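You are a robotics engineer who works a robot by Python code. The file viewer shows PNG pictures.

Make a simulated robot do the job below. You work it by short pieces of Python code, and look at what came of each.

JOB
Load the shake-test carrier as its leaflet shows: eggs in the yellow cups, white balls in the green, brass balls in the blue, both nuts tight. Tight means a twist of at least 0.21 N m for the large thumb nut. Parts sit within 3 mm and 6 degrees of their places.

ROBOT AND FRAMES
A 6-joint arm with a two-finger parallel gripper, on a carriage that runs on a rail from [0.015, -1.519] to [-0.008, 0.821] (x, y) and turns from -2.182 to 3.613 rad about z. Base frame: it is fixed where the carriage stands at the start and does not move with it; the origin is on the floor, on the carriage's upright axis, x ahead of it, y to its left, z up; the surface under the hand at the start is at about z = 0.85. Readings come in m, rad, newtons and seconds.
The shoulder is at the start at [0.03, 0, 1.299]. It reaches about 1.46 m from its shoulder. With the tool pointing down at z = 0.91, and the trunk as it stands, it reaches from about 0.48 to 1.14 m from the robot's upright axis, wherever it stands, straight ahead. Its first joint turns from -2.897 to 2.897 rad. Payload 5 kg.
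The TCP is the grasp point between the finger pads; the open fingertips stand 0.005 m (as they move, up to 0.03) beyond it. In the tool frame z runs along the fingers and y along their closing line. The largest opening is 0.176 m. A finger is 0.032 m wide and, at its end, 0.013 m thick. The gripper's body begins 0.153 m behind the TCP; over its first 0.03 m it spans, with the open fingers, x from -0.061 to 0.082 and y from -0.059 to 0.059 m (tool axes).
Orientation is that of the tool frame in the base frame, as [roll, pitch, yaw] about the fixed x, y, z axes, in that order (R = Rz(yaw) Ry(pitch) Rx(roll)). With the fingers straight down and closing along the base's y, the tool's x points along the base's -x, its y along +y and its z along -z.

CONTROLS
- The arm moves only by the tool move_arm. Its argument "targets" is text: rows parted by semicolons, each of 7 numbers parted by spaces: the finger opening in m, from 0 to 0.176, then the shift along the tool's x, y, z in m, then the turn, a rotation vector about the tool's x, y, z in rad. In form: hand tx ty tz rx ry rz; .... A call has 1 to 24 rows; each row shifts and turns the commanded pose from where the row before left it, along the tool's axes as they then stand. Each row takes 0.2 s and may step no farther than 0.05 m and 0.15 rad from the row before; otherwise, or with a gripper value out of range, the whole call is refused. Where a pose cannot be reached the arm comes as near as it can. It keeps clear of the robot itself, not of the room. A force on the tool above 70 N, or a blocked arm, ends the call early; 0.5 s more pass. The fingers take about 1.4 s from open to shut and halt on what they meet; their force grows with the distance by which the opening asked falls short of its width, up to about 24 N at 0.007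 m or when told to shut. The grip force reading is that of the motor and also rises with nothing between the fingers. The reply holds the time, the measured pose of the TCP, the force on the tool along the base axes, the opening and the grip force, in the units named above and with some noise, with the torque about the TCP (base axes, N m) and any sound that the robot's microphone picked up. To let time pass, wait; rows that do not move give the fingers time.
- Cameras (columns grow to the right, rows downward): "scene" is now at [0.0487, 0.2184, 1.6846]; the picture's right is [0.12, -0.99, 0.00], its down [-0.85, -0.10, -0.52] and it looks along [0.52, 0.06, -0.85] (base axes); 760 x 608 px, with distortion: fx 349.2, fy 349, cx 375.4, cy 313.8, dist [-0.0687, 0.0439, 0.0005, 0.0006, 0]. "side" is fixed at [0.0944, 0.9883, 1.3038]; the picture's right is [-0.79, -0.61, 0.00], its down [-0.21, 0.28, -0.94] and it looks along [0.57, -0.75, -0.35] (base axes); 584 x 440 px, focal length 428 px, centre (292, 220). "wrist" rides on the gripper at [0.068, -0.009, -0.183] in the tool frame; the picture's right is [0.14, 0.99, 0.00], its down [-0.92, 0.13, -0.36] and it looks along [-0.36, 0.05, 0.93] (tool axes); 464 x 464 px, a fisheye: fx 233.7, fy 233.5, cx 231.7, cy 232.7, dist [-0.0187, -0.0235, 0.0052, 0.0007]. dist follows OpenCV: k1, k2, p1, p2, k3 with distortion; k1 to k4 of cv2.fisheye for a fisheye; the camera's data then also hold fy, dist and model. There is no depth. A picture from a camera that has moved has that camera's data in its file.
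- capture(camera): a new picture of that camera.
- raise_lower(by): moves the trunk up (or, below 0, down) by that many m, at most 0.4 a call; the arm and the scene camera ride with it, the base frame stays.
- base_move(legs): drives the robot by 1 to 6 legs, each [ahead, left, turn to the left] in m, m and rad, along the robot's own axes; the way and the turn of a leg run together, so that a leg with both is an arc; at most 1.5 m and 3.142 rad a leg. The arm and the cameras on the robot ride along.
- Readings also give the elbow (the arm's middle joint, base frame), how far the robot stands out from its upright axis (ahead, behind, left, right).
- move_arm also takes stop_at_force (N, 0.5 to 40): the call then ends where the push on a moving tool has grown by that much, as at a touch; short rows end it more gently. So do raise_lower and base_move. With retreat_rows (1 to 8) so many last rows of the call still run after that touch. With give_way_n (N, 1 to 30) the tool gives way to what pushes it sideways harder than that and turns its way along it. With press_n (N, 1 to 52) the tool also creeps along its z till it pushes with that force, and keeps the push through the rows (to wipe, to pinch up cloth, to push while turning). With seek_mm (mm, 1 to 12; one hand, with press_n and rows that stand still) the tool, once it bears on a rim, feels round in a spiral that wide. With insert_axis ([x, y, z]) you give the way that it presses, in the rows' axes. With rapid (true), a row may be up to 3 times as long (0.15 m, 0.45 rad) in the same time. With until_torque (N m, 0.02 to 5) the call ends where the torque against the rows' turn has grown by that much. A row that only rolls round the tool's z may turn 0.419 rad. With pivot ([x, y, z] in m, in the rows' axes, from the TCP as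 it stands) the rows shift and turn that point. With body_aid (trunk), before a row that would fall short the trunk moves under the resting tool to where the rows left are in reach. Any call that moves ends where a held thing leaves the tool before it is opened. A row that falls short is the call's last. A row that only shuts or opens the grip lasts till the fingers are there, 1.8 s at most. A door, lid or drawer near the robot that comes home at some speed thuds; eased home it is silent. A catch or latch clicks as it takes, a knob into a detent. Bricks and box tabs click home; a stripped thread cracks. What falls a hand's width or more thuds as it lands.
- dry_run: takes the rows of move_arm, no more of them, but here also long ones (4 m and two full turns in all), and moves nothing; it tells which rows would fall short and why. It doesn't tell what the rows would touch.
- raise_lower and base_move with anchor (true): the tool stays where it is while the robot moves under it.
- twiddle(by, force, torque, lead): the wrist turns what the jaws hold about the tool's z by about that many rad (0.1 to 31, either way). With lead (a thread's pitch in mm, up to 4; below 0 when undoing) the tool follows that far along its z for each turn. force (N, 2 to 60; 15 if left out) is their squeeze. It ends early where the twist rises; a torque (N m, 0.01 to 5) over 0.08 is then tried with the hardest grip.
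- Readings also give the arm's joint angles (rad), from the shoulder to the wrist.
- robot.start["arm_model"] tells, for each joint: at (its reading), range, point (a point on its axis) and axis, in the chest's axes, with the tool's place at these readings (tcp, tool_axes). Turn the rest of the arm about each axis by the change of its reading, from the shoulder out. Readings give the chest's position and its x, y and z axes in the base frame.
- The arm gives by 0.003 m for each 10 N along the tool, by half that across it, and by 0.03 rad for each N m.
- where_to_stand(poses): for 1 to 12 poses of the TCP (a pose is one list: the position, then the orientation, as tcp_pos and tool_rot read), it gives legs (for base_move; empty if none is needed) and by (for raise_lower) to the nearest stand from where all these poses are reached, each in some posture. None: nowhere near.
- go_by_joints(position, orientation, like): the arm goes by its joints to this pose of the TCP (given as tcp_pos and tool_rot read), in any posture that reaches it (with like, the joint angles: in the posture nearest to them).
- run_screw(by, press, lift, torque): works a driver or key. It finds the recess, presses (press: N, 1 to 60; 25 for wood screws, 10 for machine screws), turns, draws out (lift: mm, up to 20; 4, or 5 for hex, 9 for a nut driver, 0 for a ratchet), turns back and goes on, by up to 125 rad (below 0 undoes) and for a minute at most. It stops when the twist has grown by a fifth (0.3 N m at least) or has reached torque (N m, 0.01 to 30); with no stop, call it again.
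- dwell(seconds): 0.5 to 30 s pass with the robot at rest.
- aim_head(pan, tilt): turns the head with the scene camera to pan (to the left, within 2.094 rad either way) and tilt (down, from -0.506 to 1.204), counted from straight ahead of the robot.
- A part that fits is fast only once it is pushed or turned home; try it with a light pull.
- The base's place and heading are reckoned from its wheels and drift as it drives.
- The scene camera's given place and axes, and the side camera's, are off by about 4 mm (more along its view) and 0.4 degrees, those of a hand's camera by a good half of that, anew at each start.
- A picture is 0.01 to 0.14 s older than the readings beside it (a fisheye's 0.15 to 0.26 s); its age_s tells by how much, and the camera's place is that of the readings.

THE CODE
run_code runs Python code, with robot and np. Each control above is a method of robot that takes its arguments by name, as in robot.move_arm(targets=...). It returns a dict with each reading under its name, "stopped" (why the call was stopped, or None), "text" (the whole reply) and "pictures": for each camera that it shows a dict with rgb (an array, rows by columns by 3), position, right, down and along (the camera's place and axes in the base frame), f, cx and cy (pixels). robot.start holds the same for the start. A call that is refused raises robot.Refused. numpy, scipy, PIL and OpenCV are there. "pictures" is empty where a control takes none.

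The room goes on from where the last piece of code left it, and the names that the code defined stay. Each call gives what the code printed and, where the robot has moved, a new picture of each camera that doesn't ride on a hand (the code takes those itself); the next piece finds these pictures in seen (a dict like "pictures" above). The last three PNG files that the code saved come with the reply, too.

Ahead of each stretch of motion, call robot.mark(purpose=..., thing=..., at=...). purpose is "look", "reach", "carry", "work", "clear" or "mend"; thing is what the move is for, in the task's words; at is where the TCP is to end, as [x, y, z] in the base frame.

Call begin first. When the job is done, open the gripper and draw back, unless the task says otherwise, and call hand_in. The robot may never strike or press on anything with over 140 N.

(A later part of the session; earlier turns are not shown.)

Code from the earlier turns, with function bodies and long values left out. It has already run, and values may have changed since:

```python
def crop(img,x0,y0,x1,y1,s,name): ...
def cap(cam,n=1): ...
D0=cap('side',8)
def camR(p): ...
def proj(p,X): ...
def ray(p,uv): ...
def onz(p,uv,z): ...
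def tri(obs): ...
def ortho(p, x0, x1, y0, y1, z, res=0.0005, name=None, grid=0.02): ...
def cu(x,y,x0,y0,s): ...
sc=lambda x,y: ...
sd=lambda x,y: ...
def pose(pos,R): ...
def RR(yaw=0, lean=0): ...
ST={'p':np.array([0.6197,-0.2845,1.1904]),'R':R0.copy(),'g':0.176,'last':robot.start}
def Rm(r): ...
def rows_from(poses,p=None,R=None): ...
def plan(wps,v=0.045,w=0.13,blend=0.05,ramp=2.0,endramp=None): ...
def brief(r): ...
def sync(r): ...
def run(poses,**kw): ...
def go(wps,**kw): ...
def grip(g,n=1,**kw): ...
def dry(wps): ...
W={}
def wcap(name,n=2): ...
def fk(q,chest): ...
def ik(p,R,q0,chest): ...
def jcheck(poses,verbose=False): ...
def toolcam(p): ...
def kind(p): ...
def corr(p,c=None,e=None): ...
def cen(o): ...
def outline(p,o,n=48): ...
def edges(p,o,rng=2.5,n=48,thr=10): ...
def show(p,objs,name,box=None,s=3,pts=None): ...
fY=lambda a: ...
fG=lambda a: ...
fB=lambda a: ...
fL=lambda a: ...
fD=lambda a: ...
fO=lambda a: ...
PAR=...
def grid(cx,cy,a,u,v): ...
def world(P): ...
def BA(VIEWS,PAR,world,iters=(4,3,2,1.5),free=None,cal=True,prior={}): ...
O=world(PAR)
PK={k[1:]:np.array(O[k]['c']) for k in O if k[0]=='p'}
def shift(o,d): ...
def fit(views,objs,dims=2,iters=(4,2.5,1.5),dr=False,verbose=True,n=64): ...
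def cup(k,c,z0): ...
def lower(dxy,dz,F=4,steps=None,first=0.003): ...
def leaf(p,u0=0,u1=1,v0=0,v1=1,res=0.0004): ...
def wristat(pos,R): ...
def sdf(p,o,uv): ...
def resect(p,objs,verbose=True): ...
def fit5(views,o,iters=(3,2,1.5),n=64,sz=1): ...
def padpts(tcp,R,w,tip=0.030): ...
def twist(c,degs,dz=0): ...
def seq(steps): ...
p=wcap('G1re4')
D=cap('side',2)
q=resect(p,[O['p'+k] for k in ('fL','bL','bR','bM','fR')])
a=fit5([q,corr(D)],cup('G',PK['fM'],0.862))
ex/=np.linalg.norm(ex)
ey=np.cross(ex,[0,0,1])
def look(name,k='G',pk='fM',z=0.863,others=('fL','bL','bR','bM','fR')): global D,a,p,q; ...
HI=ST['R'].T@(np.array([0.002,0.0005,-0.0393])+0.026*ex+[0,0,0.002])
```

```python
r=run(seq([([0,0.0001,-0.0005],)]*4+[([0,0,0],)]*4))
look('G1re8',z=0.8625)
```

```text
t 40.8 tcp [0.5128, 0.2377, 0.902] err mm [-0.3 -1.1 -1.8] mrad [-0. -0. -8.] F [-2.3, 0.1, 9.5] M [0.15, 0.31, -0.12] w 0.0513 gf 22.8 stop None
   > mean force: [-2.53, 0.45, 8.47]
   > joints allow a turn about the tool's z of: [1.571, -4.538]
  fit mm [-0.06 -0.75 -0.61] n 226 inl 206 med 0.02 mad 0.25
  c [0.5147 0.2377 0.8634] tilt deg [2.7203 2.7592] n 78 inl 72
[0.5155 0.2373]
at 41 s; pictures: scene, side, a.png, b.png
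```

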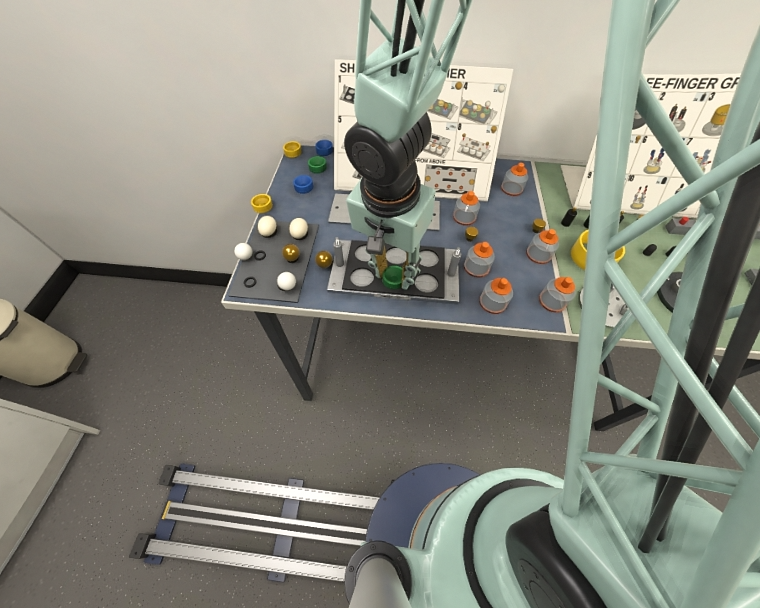

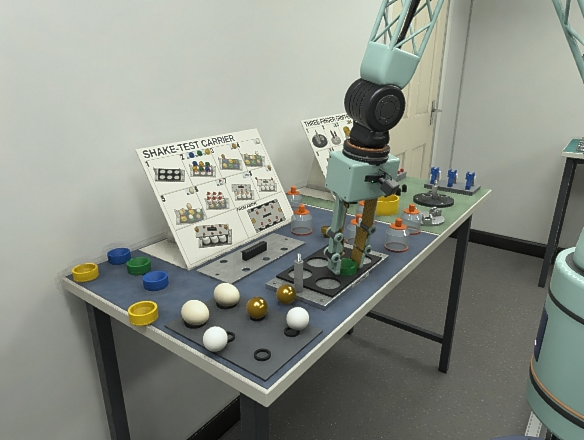

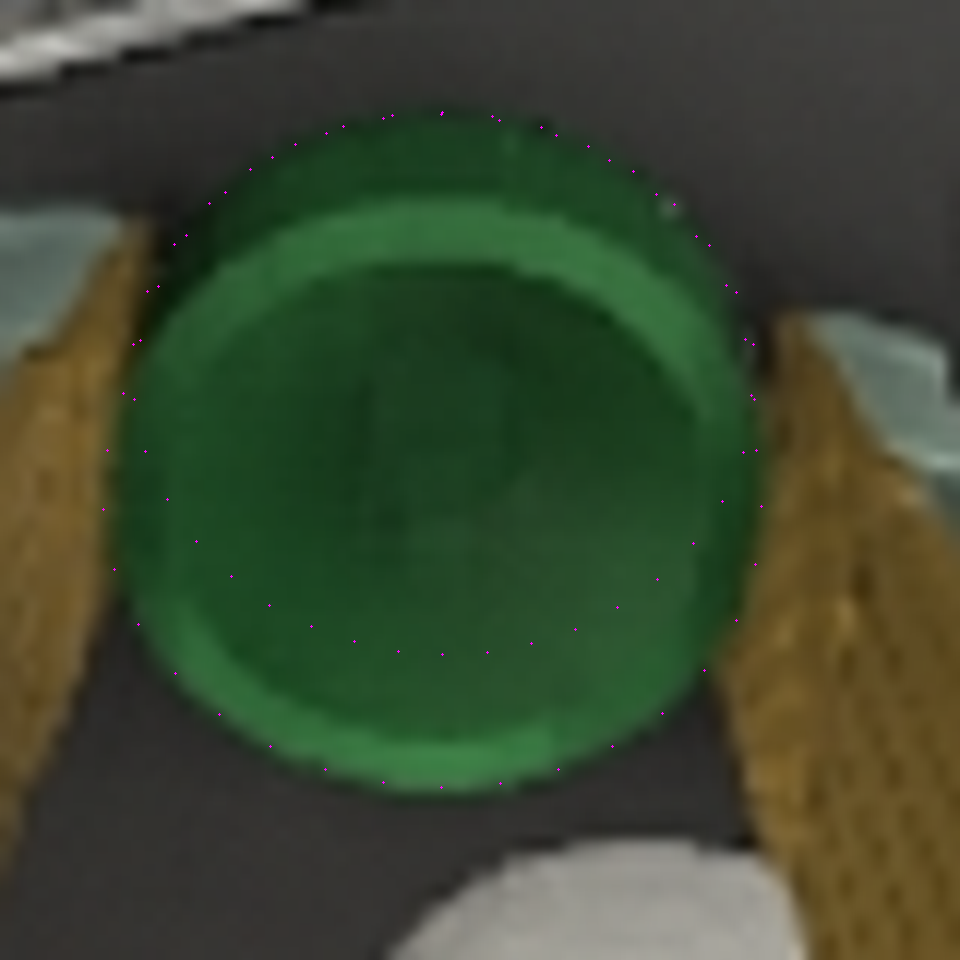

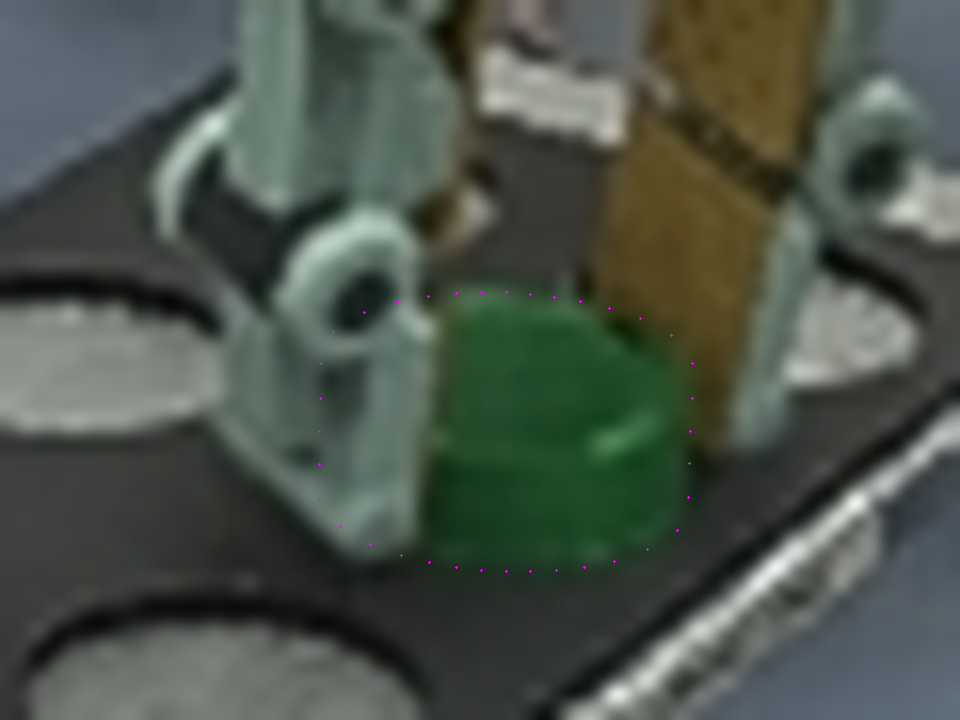

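```python
def radial(q,o,z,n=360):
    pts,gn=edges(q,o,1.5,n); res=sdf(q,o,pts)*1e3; X=onz(q,pts,z); ang=np.arctan2(X[:,1]-o['c'][1],X[:,0]-o['c'][0]); m=abs(res)<0.9
    return ang[m],res[m]
def spec(A,Rr):
    out=[]
    for N in (2,3,4,6,8,10,12,14,16,18,20,24,28,32,36,48):
        c=2*np.mean((Rr-Rr.mean())*np.exp(-1j*N*A)); out.append('%d:%.3f@%.0f'%(N,abs(c),-np.degrees(np.angle(c))/N))
    print(' '.join(out),'mean %.2f'%Rr.mean(),len(A))
A=[];Rr=[]
for k in ('G1hov3','G1in','G1in2','G1re','G1re2','G1re4','G1re6'):
    q=resect(W[k],[O['p'+k] for k in ('fL','bL','bR','bM','fR')],False)
    for pk in ('fL','bL','bR'):
        a_,r_=radial(q,O['p'+pk],0.863); A.append(a_);Rr.append(r_)
spec(np.concatenate(A),np.concatenate(Rr))
for k,c in (('G1pre','G1'),('G1pre','Y1'),('G1held','Y1'),('over','Y1')):
    q=corr(W[k]); x,L=fit(q,O[c],verbose=False); spec(*radial(q,L[0],0.865))
a=np.hstack([W['G1pre']['rgb'][170:230,200:260],W['G1pre']['rgb'][115:175,268:328]]); crop(a,0,0,120,60,11,'a.png')
crop(D0['rgb'],120,270,210,335,14,'b.png')
```

```text
2:0.020@-5 3:0.018@59 4:0.026@5 6:0.016@24 8:0.005@-6 10:0.032@-0 12:0.014@5 14:0.010@11 16:0.017@10 18:0.011@7 20:0.005@8 24:0.008@3 28:0.011@-5 32:0.007@-1 36:0.004@1 48:0.003@3 mean -0.01 6000
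2:0.273@44 3:0.038@-55 4:0.061@-39 6:0.080@18 8:0.027@-13 10:0.043@15 12:0.057@9 14:0.026@6 16:0.033@3 18:0.027@3 20:0.009@-3 24:0.046@5 28:0.008@6 32:0.023@-1 36:0.023@4 48:0.006@-1 mean -0.08 312
2:0.157@-35 3:0.059@-13 4:0.190@-36 6:0.059@19 8:0.082@-14 10:0.019@-13 12:0.032@-3 14:0.054@-12 16:0.003@-1 18:0.033@7 20:0.014@-5 24:0.011@5 28:0.011@-4 32:0.016@2 36:0.016@-3 48:0.008@0 mean 0.11 336
2:0.051@33 3:0.056@11 4:0.101@-42 6:0.077@26 8:0.047@-17 10:0.066@-15 12:0.044@4 14:0.025@-3 16:0.054@11 18:0.032@-4 20:0.025@-5 24:0.014@1 28:0.021@-3 32:0.028@0 36:0.021@4 48:0.018@-0 mean 0.11 338
2:0.218@81 3:0.303@14 4:0.211@-10 6:0.098@-18 8:0.046@14 10:0.032@-12 12:0.023@5 14:0.067@9 16:0.057@-5 18:0.062@6 20:0.061@-4 24:0.028@-1 28:0.025@1 32:0.016@1 36:0.030@2 48:0.036@2 mean 0.33 318
at 41 s; pictures: a.png, b.png
```

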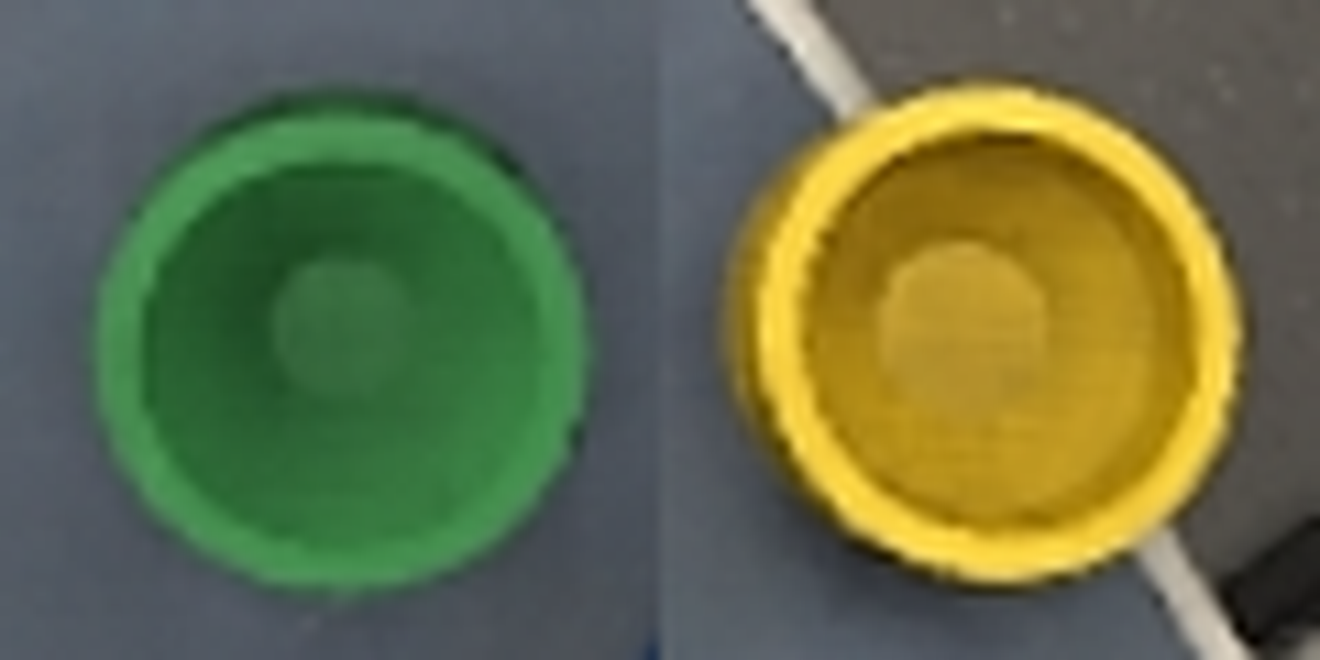

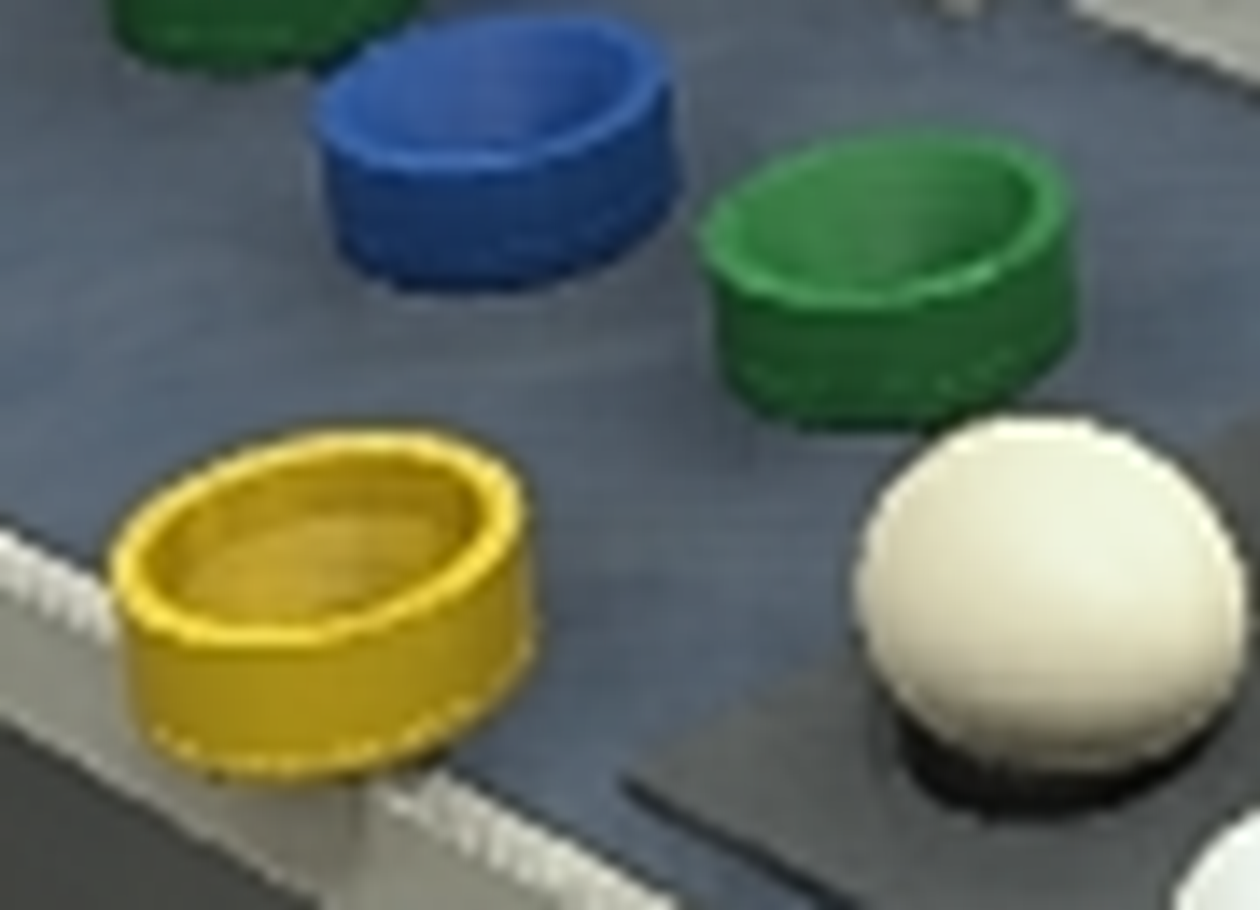

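```python
r=run(seq([([0,0,0.0016],)]*3+[([0,0,0],)]*4))
look('G1re9',z=0.8645)
r=run(seq([(-ex*0.0005,)]*3+[([0,0,0],)]*4))
look('G1re10',z=0.8645)
```

```text
t 42.3 tcp [0.5133, 0.2381, 0.903] err mm [ 0.2 -0.7 -5.6] mrad [ 0.  1. -7.] F [-0.8, -0.8, 0.4] M [-0.01, 0.02, 0.01] w 0.0513 gf 23.3 stop None
   > mean force: [-0.07, 0.1, -0.28]
   > joints allow a turn about the tool's z of: [1.571, -4.363]
  fit mm [ 0.51 -0.35  0.51] n 229 inl 212 med -0.03 mad 0.23
  c [0.5151 0.2374 0.8644] tilt deg [0.7342 1.3313] n 74 inl 70
[0.5155 0.2373]
t 43.8 tcp [0.5138, 0.2379, 0.9029] err mm [-0.7 -0.4 -5.7] mrad [ 1.  8. -9.] F [-6.9, 3.5, 0.9] M [0.13, 0.22, 0.02] w 0.0513 gf 23.1 stop None
   > mean force: [-6.35, 3.53, 1.35]
   > joints allow a turn about the tool's z of: [1.571, -4.363]
  fit mm [ 0.19 -1.   -0.83] n 230 inl 207 med -0.05 mad 0.23
  c [0.5156 0.2374 0.864 ] tilt deg [1.2287 1.6325] n 79 inl 73
[0.5155 0.2373]
at 44 s; pictures: scene, side, a.png, b.png
```

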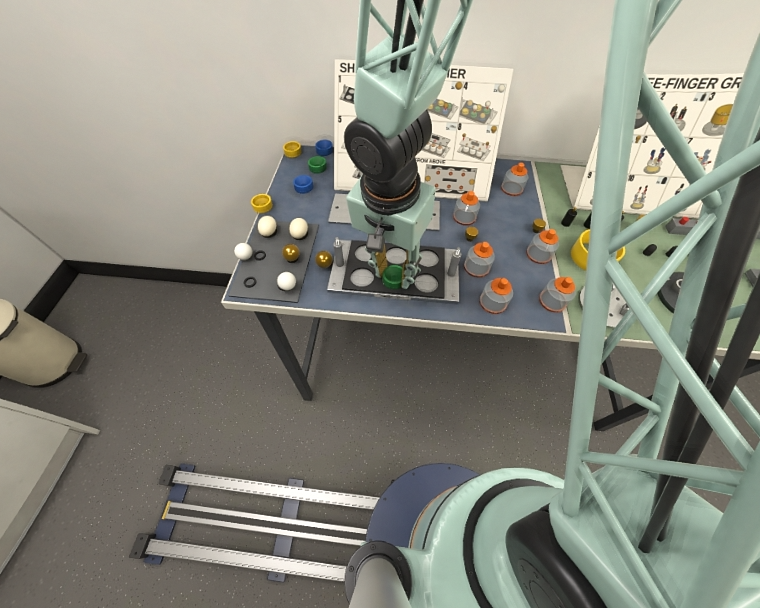

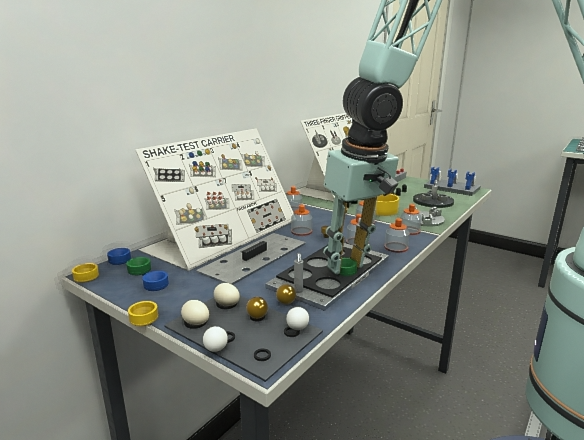

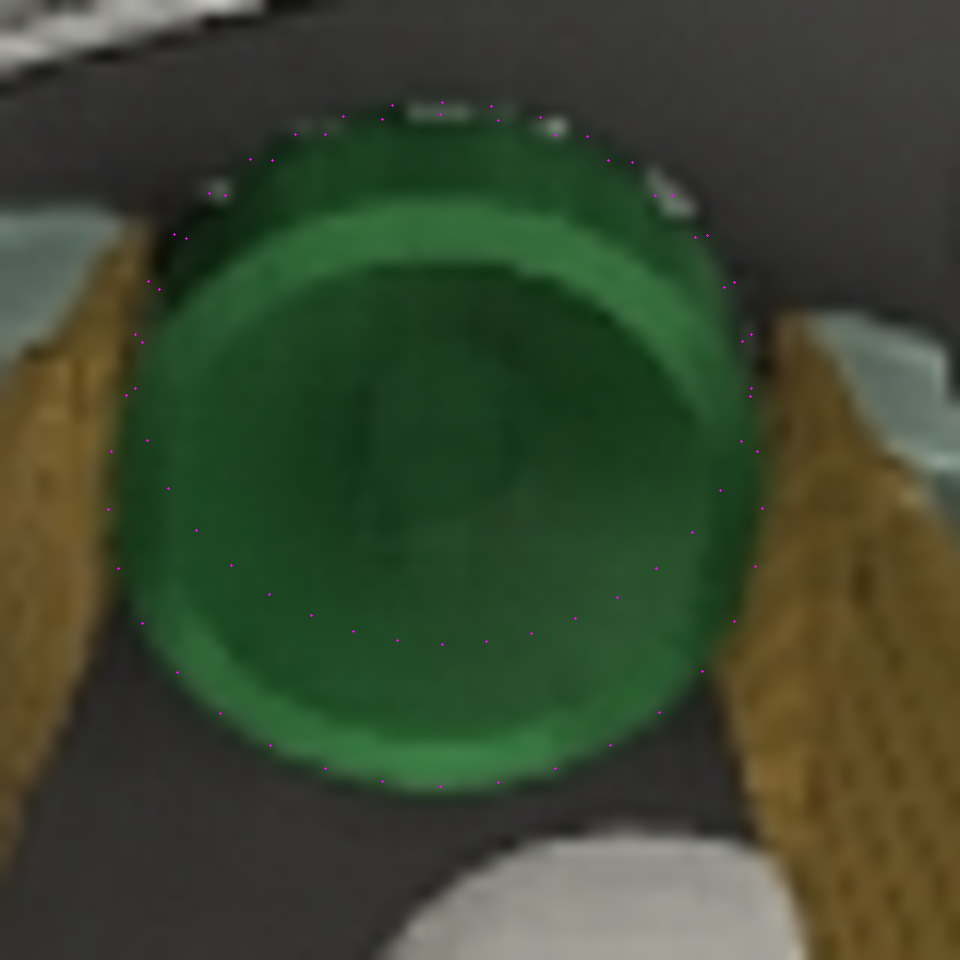

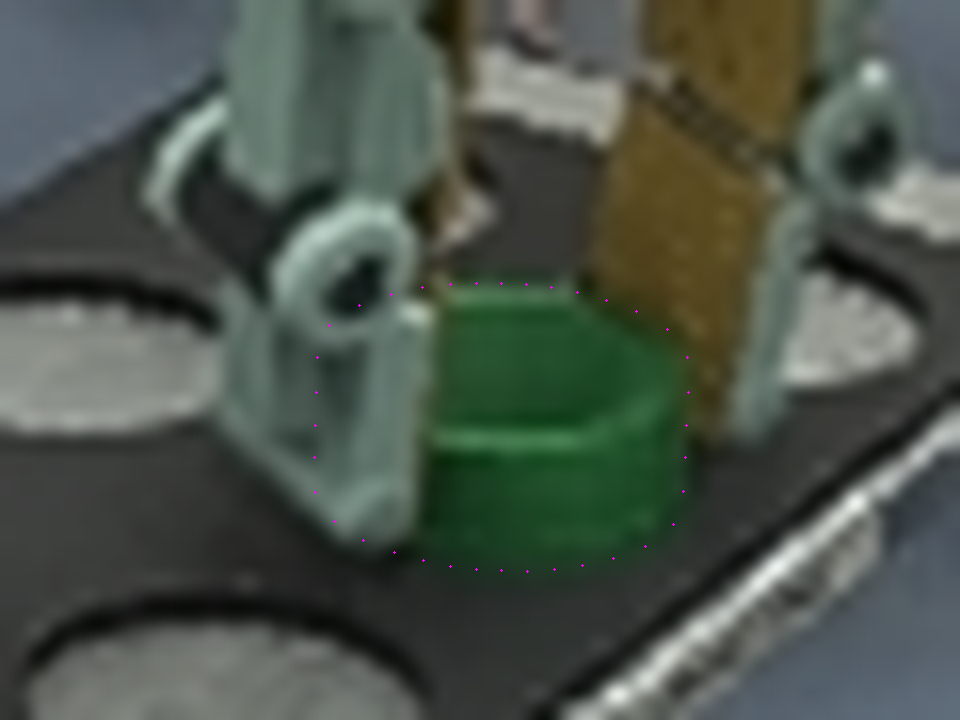

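```python
r=run(seq([([0,0,-0.001],),(ex*0.0001+[0,0,-0.001],),(ex*0.0001+[0,0,-0.001],),(ex*0.0002+[0,0,-0.001],),(ex*0.0002+[0,0,-0.001],),([0,0,-0.0006],)]+[([0,0,0],)]*4))
look('G1re11',z=0.861)
```

```text
t 45.9 tcp [0.5133, 0.2379, 0.9015] err mm [-0.6 -0.6 -1.5] mrad [  2.   1. -10.] F [-4.6, -0.2, 10.2] M [0.17, 0.02, -0.01] w 0.0513 gf 23.3 stop None
   > mean force: [-4.25, 0.87, 10.71]
   > joints allow a turn about the tool's z of: [1.571, -4.538]
  fit mm [ 0.05 -0.79 -0.12] n 231 inl 209 med 0.00 mad 0.23
  c [0.5149 0.2381 0.8632] tilt deg [3.3142 2.5464] n 78 inl 71
[0.5155 0.2373]
at 46 s; pictures: scene, side, a.png, b.png
```

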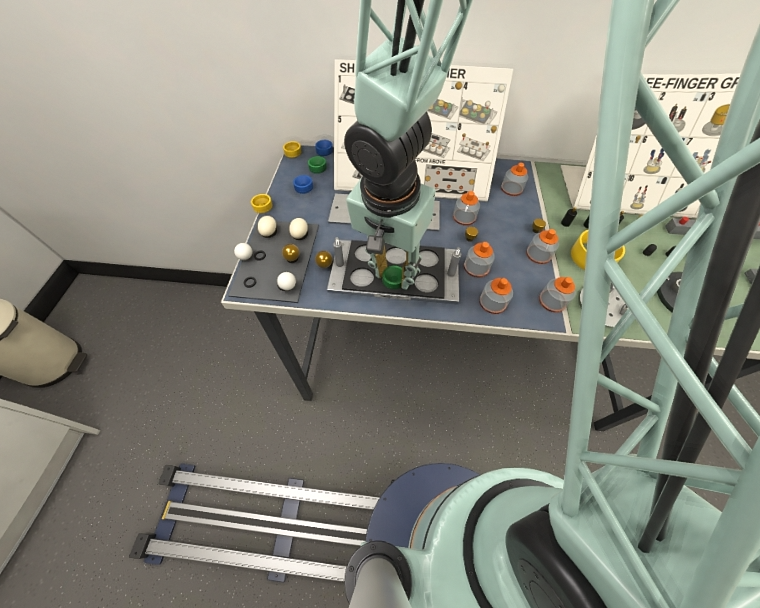

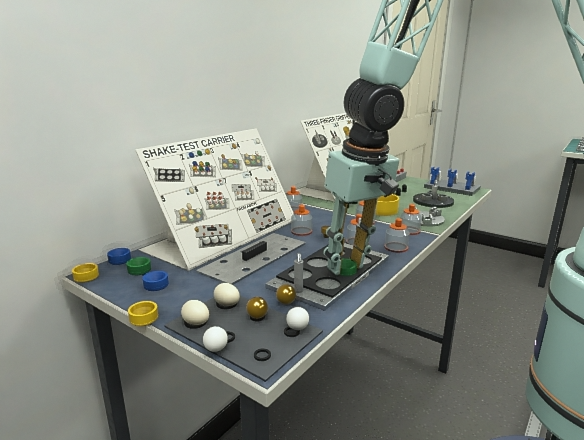

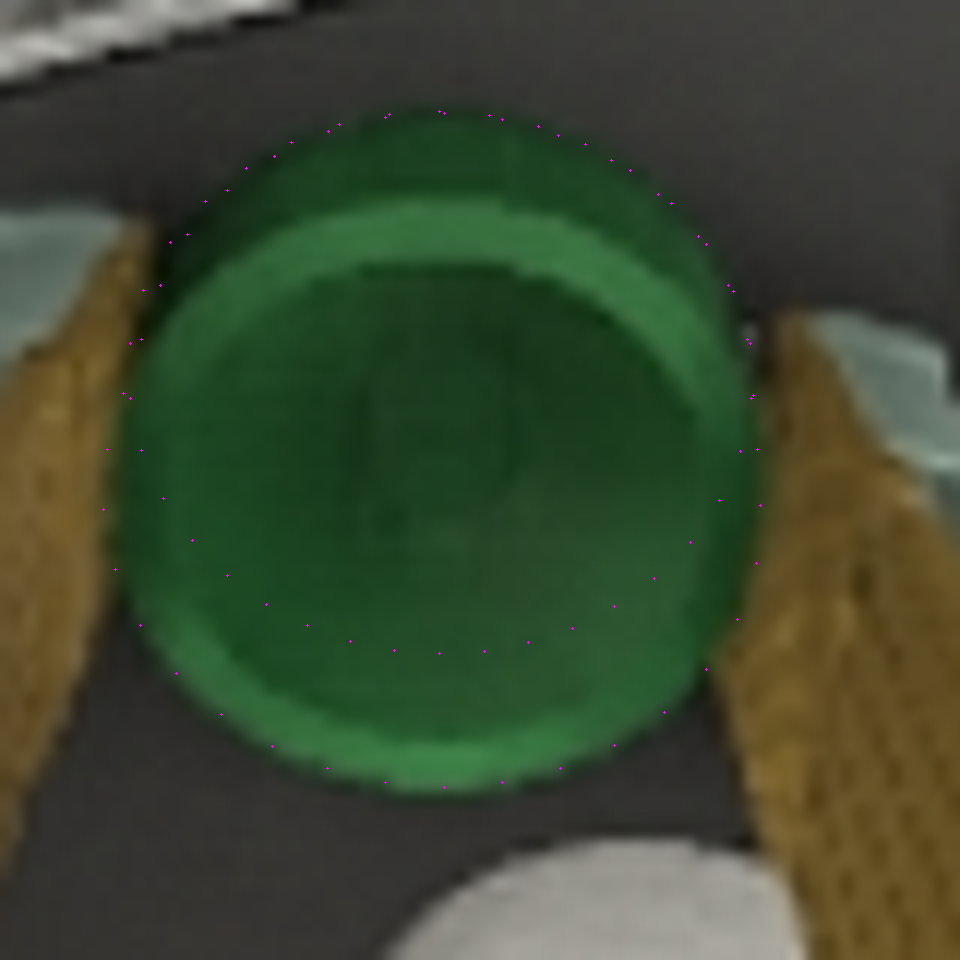

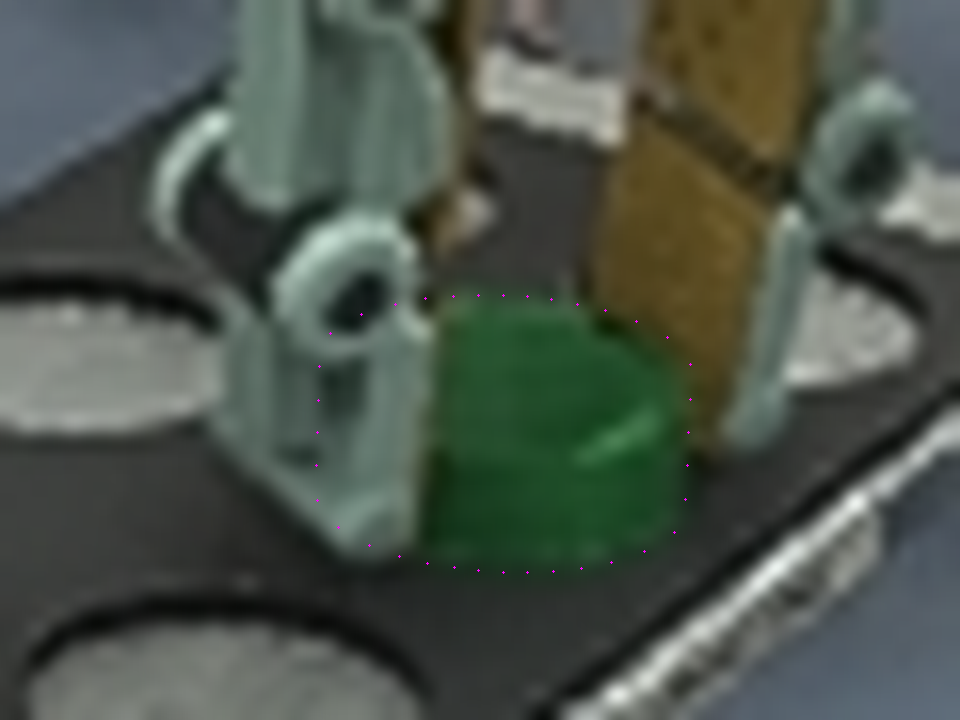

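```python
robot.mark(purpose='mend',thing='green cup',at=[*PK['fM'],0.899])
r=run(seq([([0,0,0.0018],),([0,0,0.0018],),([0,-0.0004,0.0014],),([0,-0.0005,0],),([0,-0.0004,0],)]+[([0,0,0],)]*4))
look('G1re12',z=0.8645)
```

```text
t 47.8 tcp [0.5134, 0.2371, 0.9032] err mm [-0.5 -0.1 -4.8] mrad [ 1.  7. -8.] F [-3.6, 3.9, -0.2] M [0.16, 0.12, -0.03] w 0.0513 gf 22.4 stop None
   > mean force: [-4.02, 3.83, -0.08]
   > joints allow a turn about the tool's z of: [1.571, -4.363]
  fit mm [ 0.37 -1.03 -0.56] n 229 inl 210 med -0.03 mad 0.21
  c [0.5151 0.2373 0.8639] tilt deg [1.1797 2.1737] n 76 inl 73
[0.5155 0.2373]
at 48 s; pictures: scene, side, a.png, b.png
```

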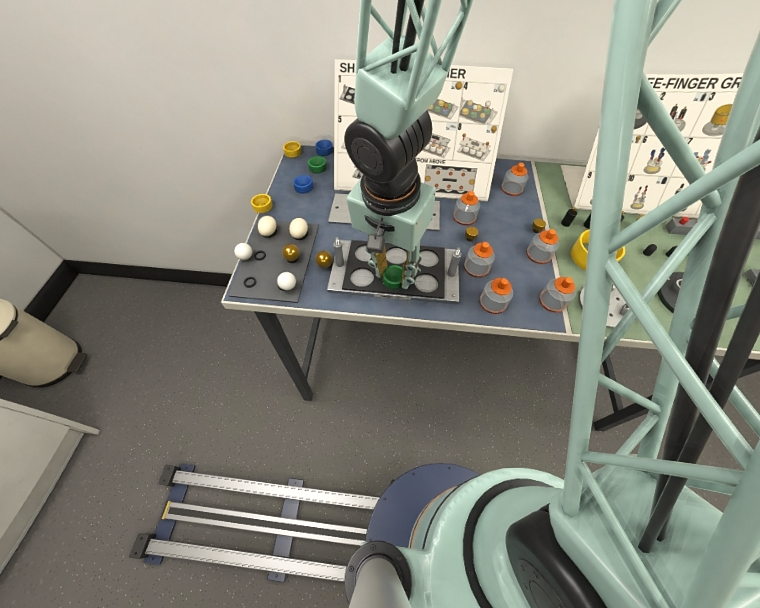

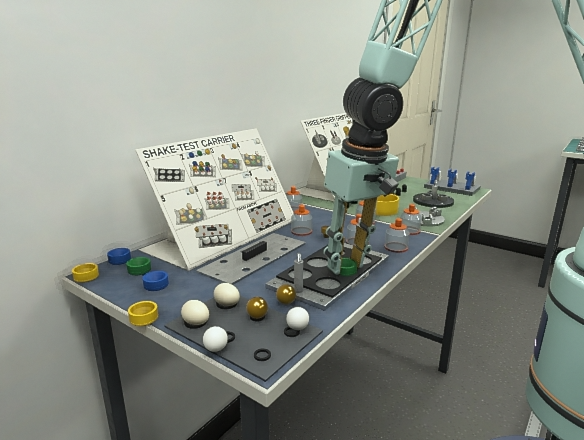

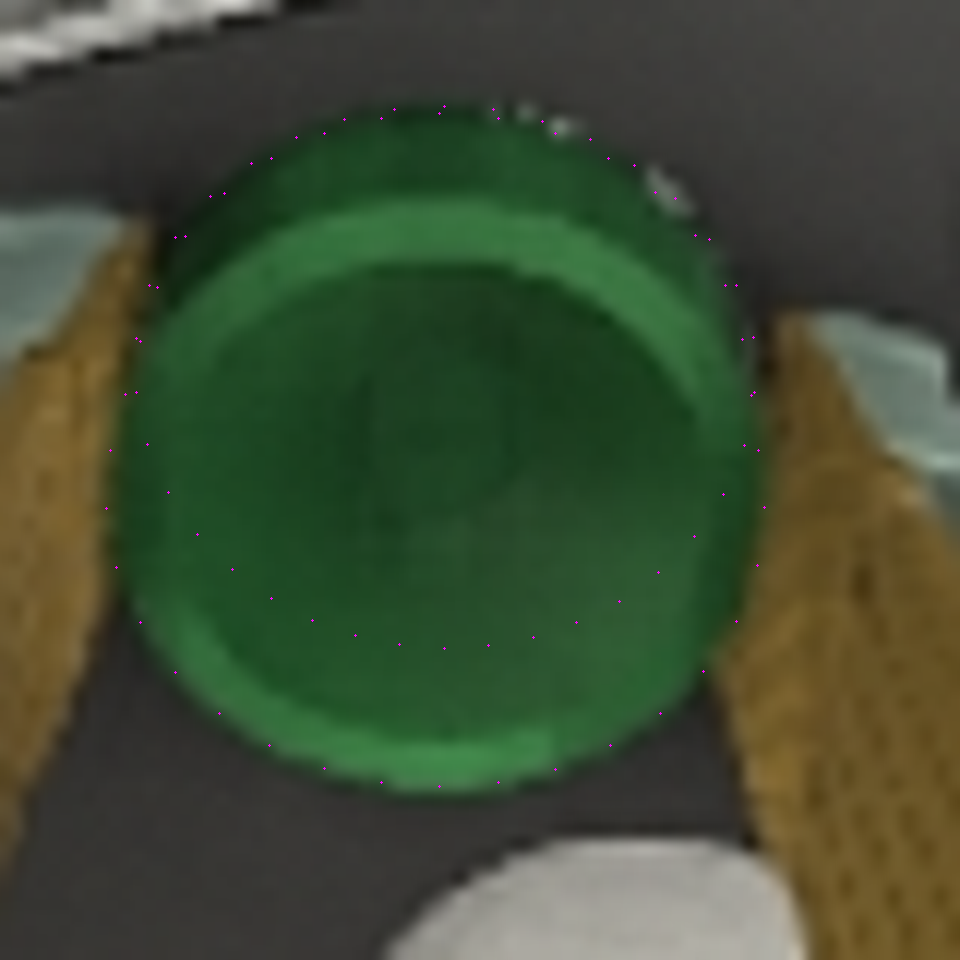

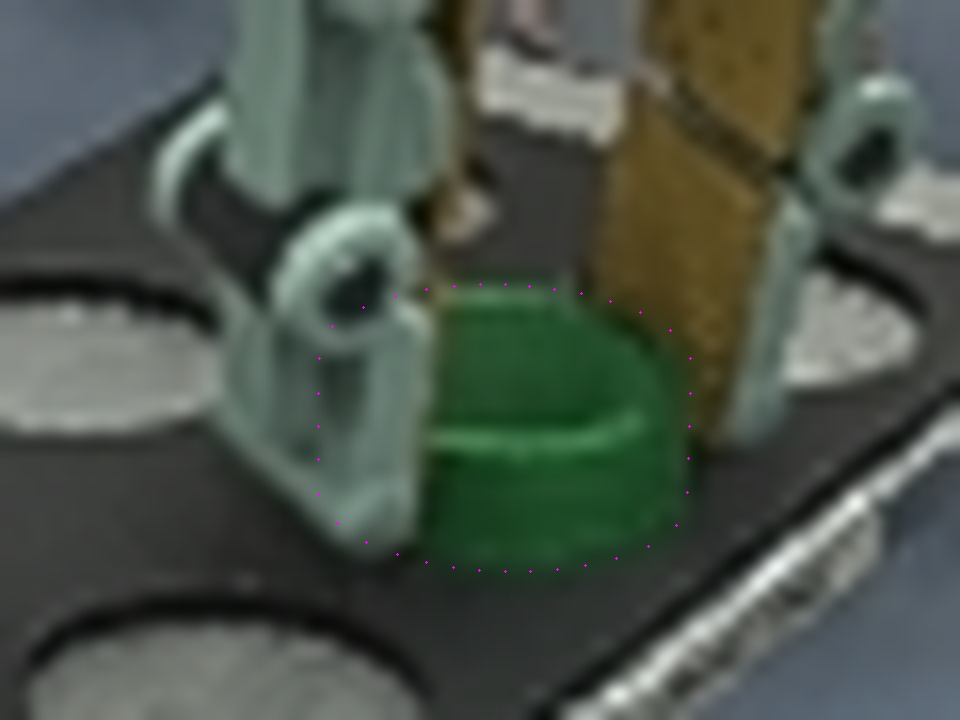

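```python
d=np.array([0.00012,-0.00014,-0.001])
r=run(seq([(d,)]*5+[([0,0,-0.0006],)]+[([0,0,0],)]*4))
look('G1re13',z=0.861)
```

```text
t 49.9 tcp [0.5131, 0.2365, 0.9018] err mm [-1.4  0.  -0.6] mrad [ 7.  4. -5.] F [-4.6, 7.0, 9.6] M [0.28, 0.15, 0.01] w 0.0513 gf 22.0 stop None
   > mean force: [-5.53, 6.86, 9.7]
   > joints allow a turn about the tool's z of: [1.571, -4.538]
  fit mm [ 0.16 -0.08 -0.72] n 228 inl 207 med 0.01 mad 0.25
  c [0.5147 0.2376 0.8631] tilt deg [3.1    3.3771] n 79 inl 71
[0.5155 0.2373]
at 50 s; pictures: scene, side, a.png, b.png
```

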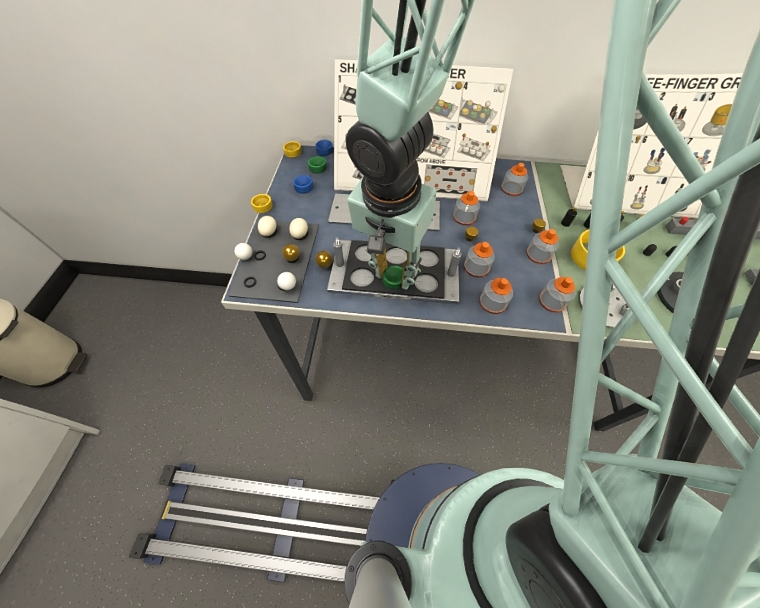

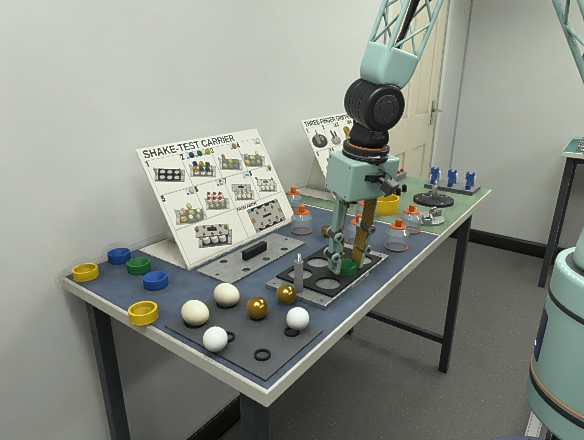

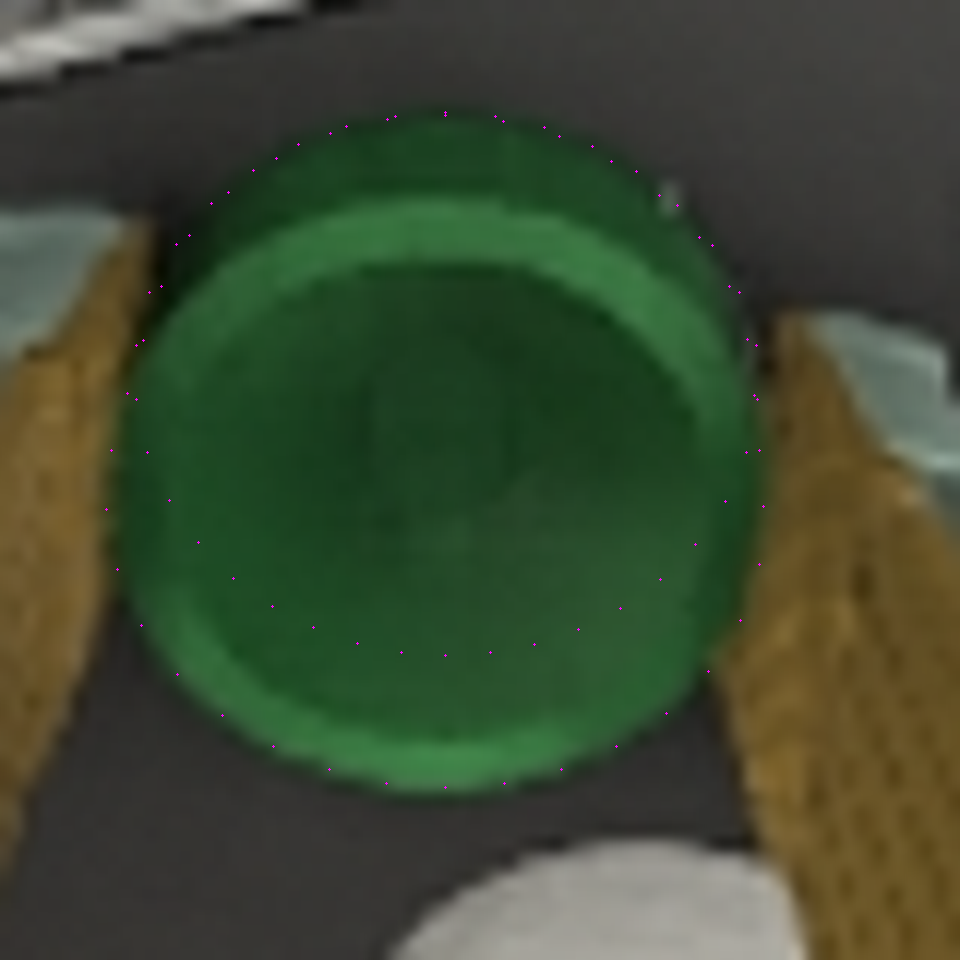

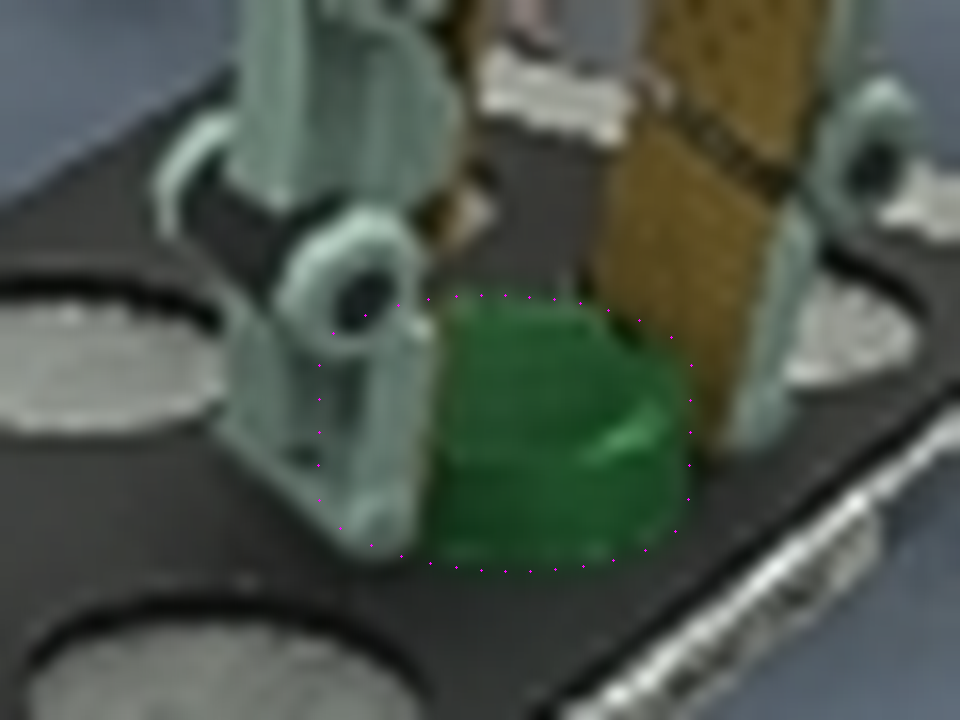

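```python
robot.mark(purpose='clear',thing='green cup',at=list(ST['p']))
r=run(seq([([-0.0004,0.0005,0.0012],),([-0.0004,0.0005,0.0012],)])+[(ST['p']+[-0.0008,0.001,0.0024],ST['R'],0.072)]*3)
DD={}
def seated(k,pk): 
    o=cup(k,PK[pk],PAR['pz0']); o['z0']=PAR['pz1']; return o
p=wcap('G1done'); D=cap('side',2); DD['G1done']=D
q=resect(p,[O['p'+k] for k in ('fL','bL','bR','bM','fR')])
q2=resect(W['G1rel'],[O['p'+k] for k in ('fL','bL','bR','bM','fR')])
o=seated('G','fM')
for v in (q,q2,corr(D)): fit(v,o,dims=2)
fit([q,q2,corr(D)],o,dims=3)
top=dict(o); top['z0']=top['z1']
show(q2,[o,top],'a.png',(195,180,275,260),12); u=proj(corr(D),np.r_[PK['fM'],0.875])[0].astype(int); show(corr(D),[o,top],'b.png',(u[0]-30,u[1]-25,u[0]+30,u[1]+20),16); show(q,[o,top],'c.png',(195,180,275,260),12);
```

```text
t 51.4 tcp [0.5136, 0.2365, 0.9016] err mm [-0.1 -1.  -3.2] mrad [-2.  1. -6.] F [0.1, 0.6, -0.4] M [0.02, 0.0, 0.01] w 0.0723 gf 0.0 stop None
   > mean force: [0.11, 0.32, 0.09]
   > joints allow a turn about the tool's z of: [1.571, -4.538]
  fit mm [-0.52 -0.75 -0.2 ] n 231 inl 214 med -0.02 mad 0.22
  fit mm [ 0.42 -0.76 -0.48] n 250 inl 239 med 0.02 mad 0.19
  fit mm [ 1.68 -0.84] n 45 inl 29 med 0.19 mad 0.44
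  fit mm [ 1.28 -1.09] n 60 inl 33 med 0.11 mad 0.64
  fit mm [-0.23 -0.06] n 46 inl 31 med 0.14 mad 0.23
  fit mm [ 0.6  -0.48  1.73] n 141 inl 97 med 0.11 mad 0.32
at 51 s; pictures: scene, side, a.png, b.png, c.png
```

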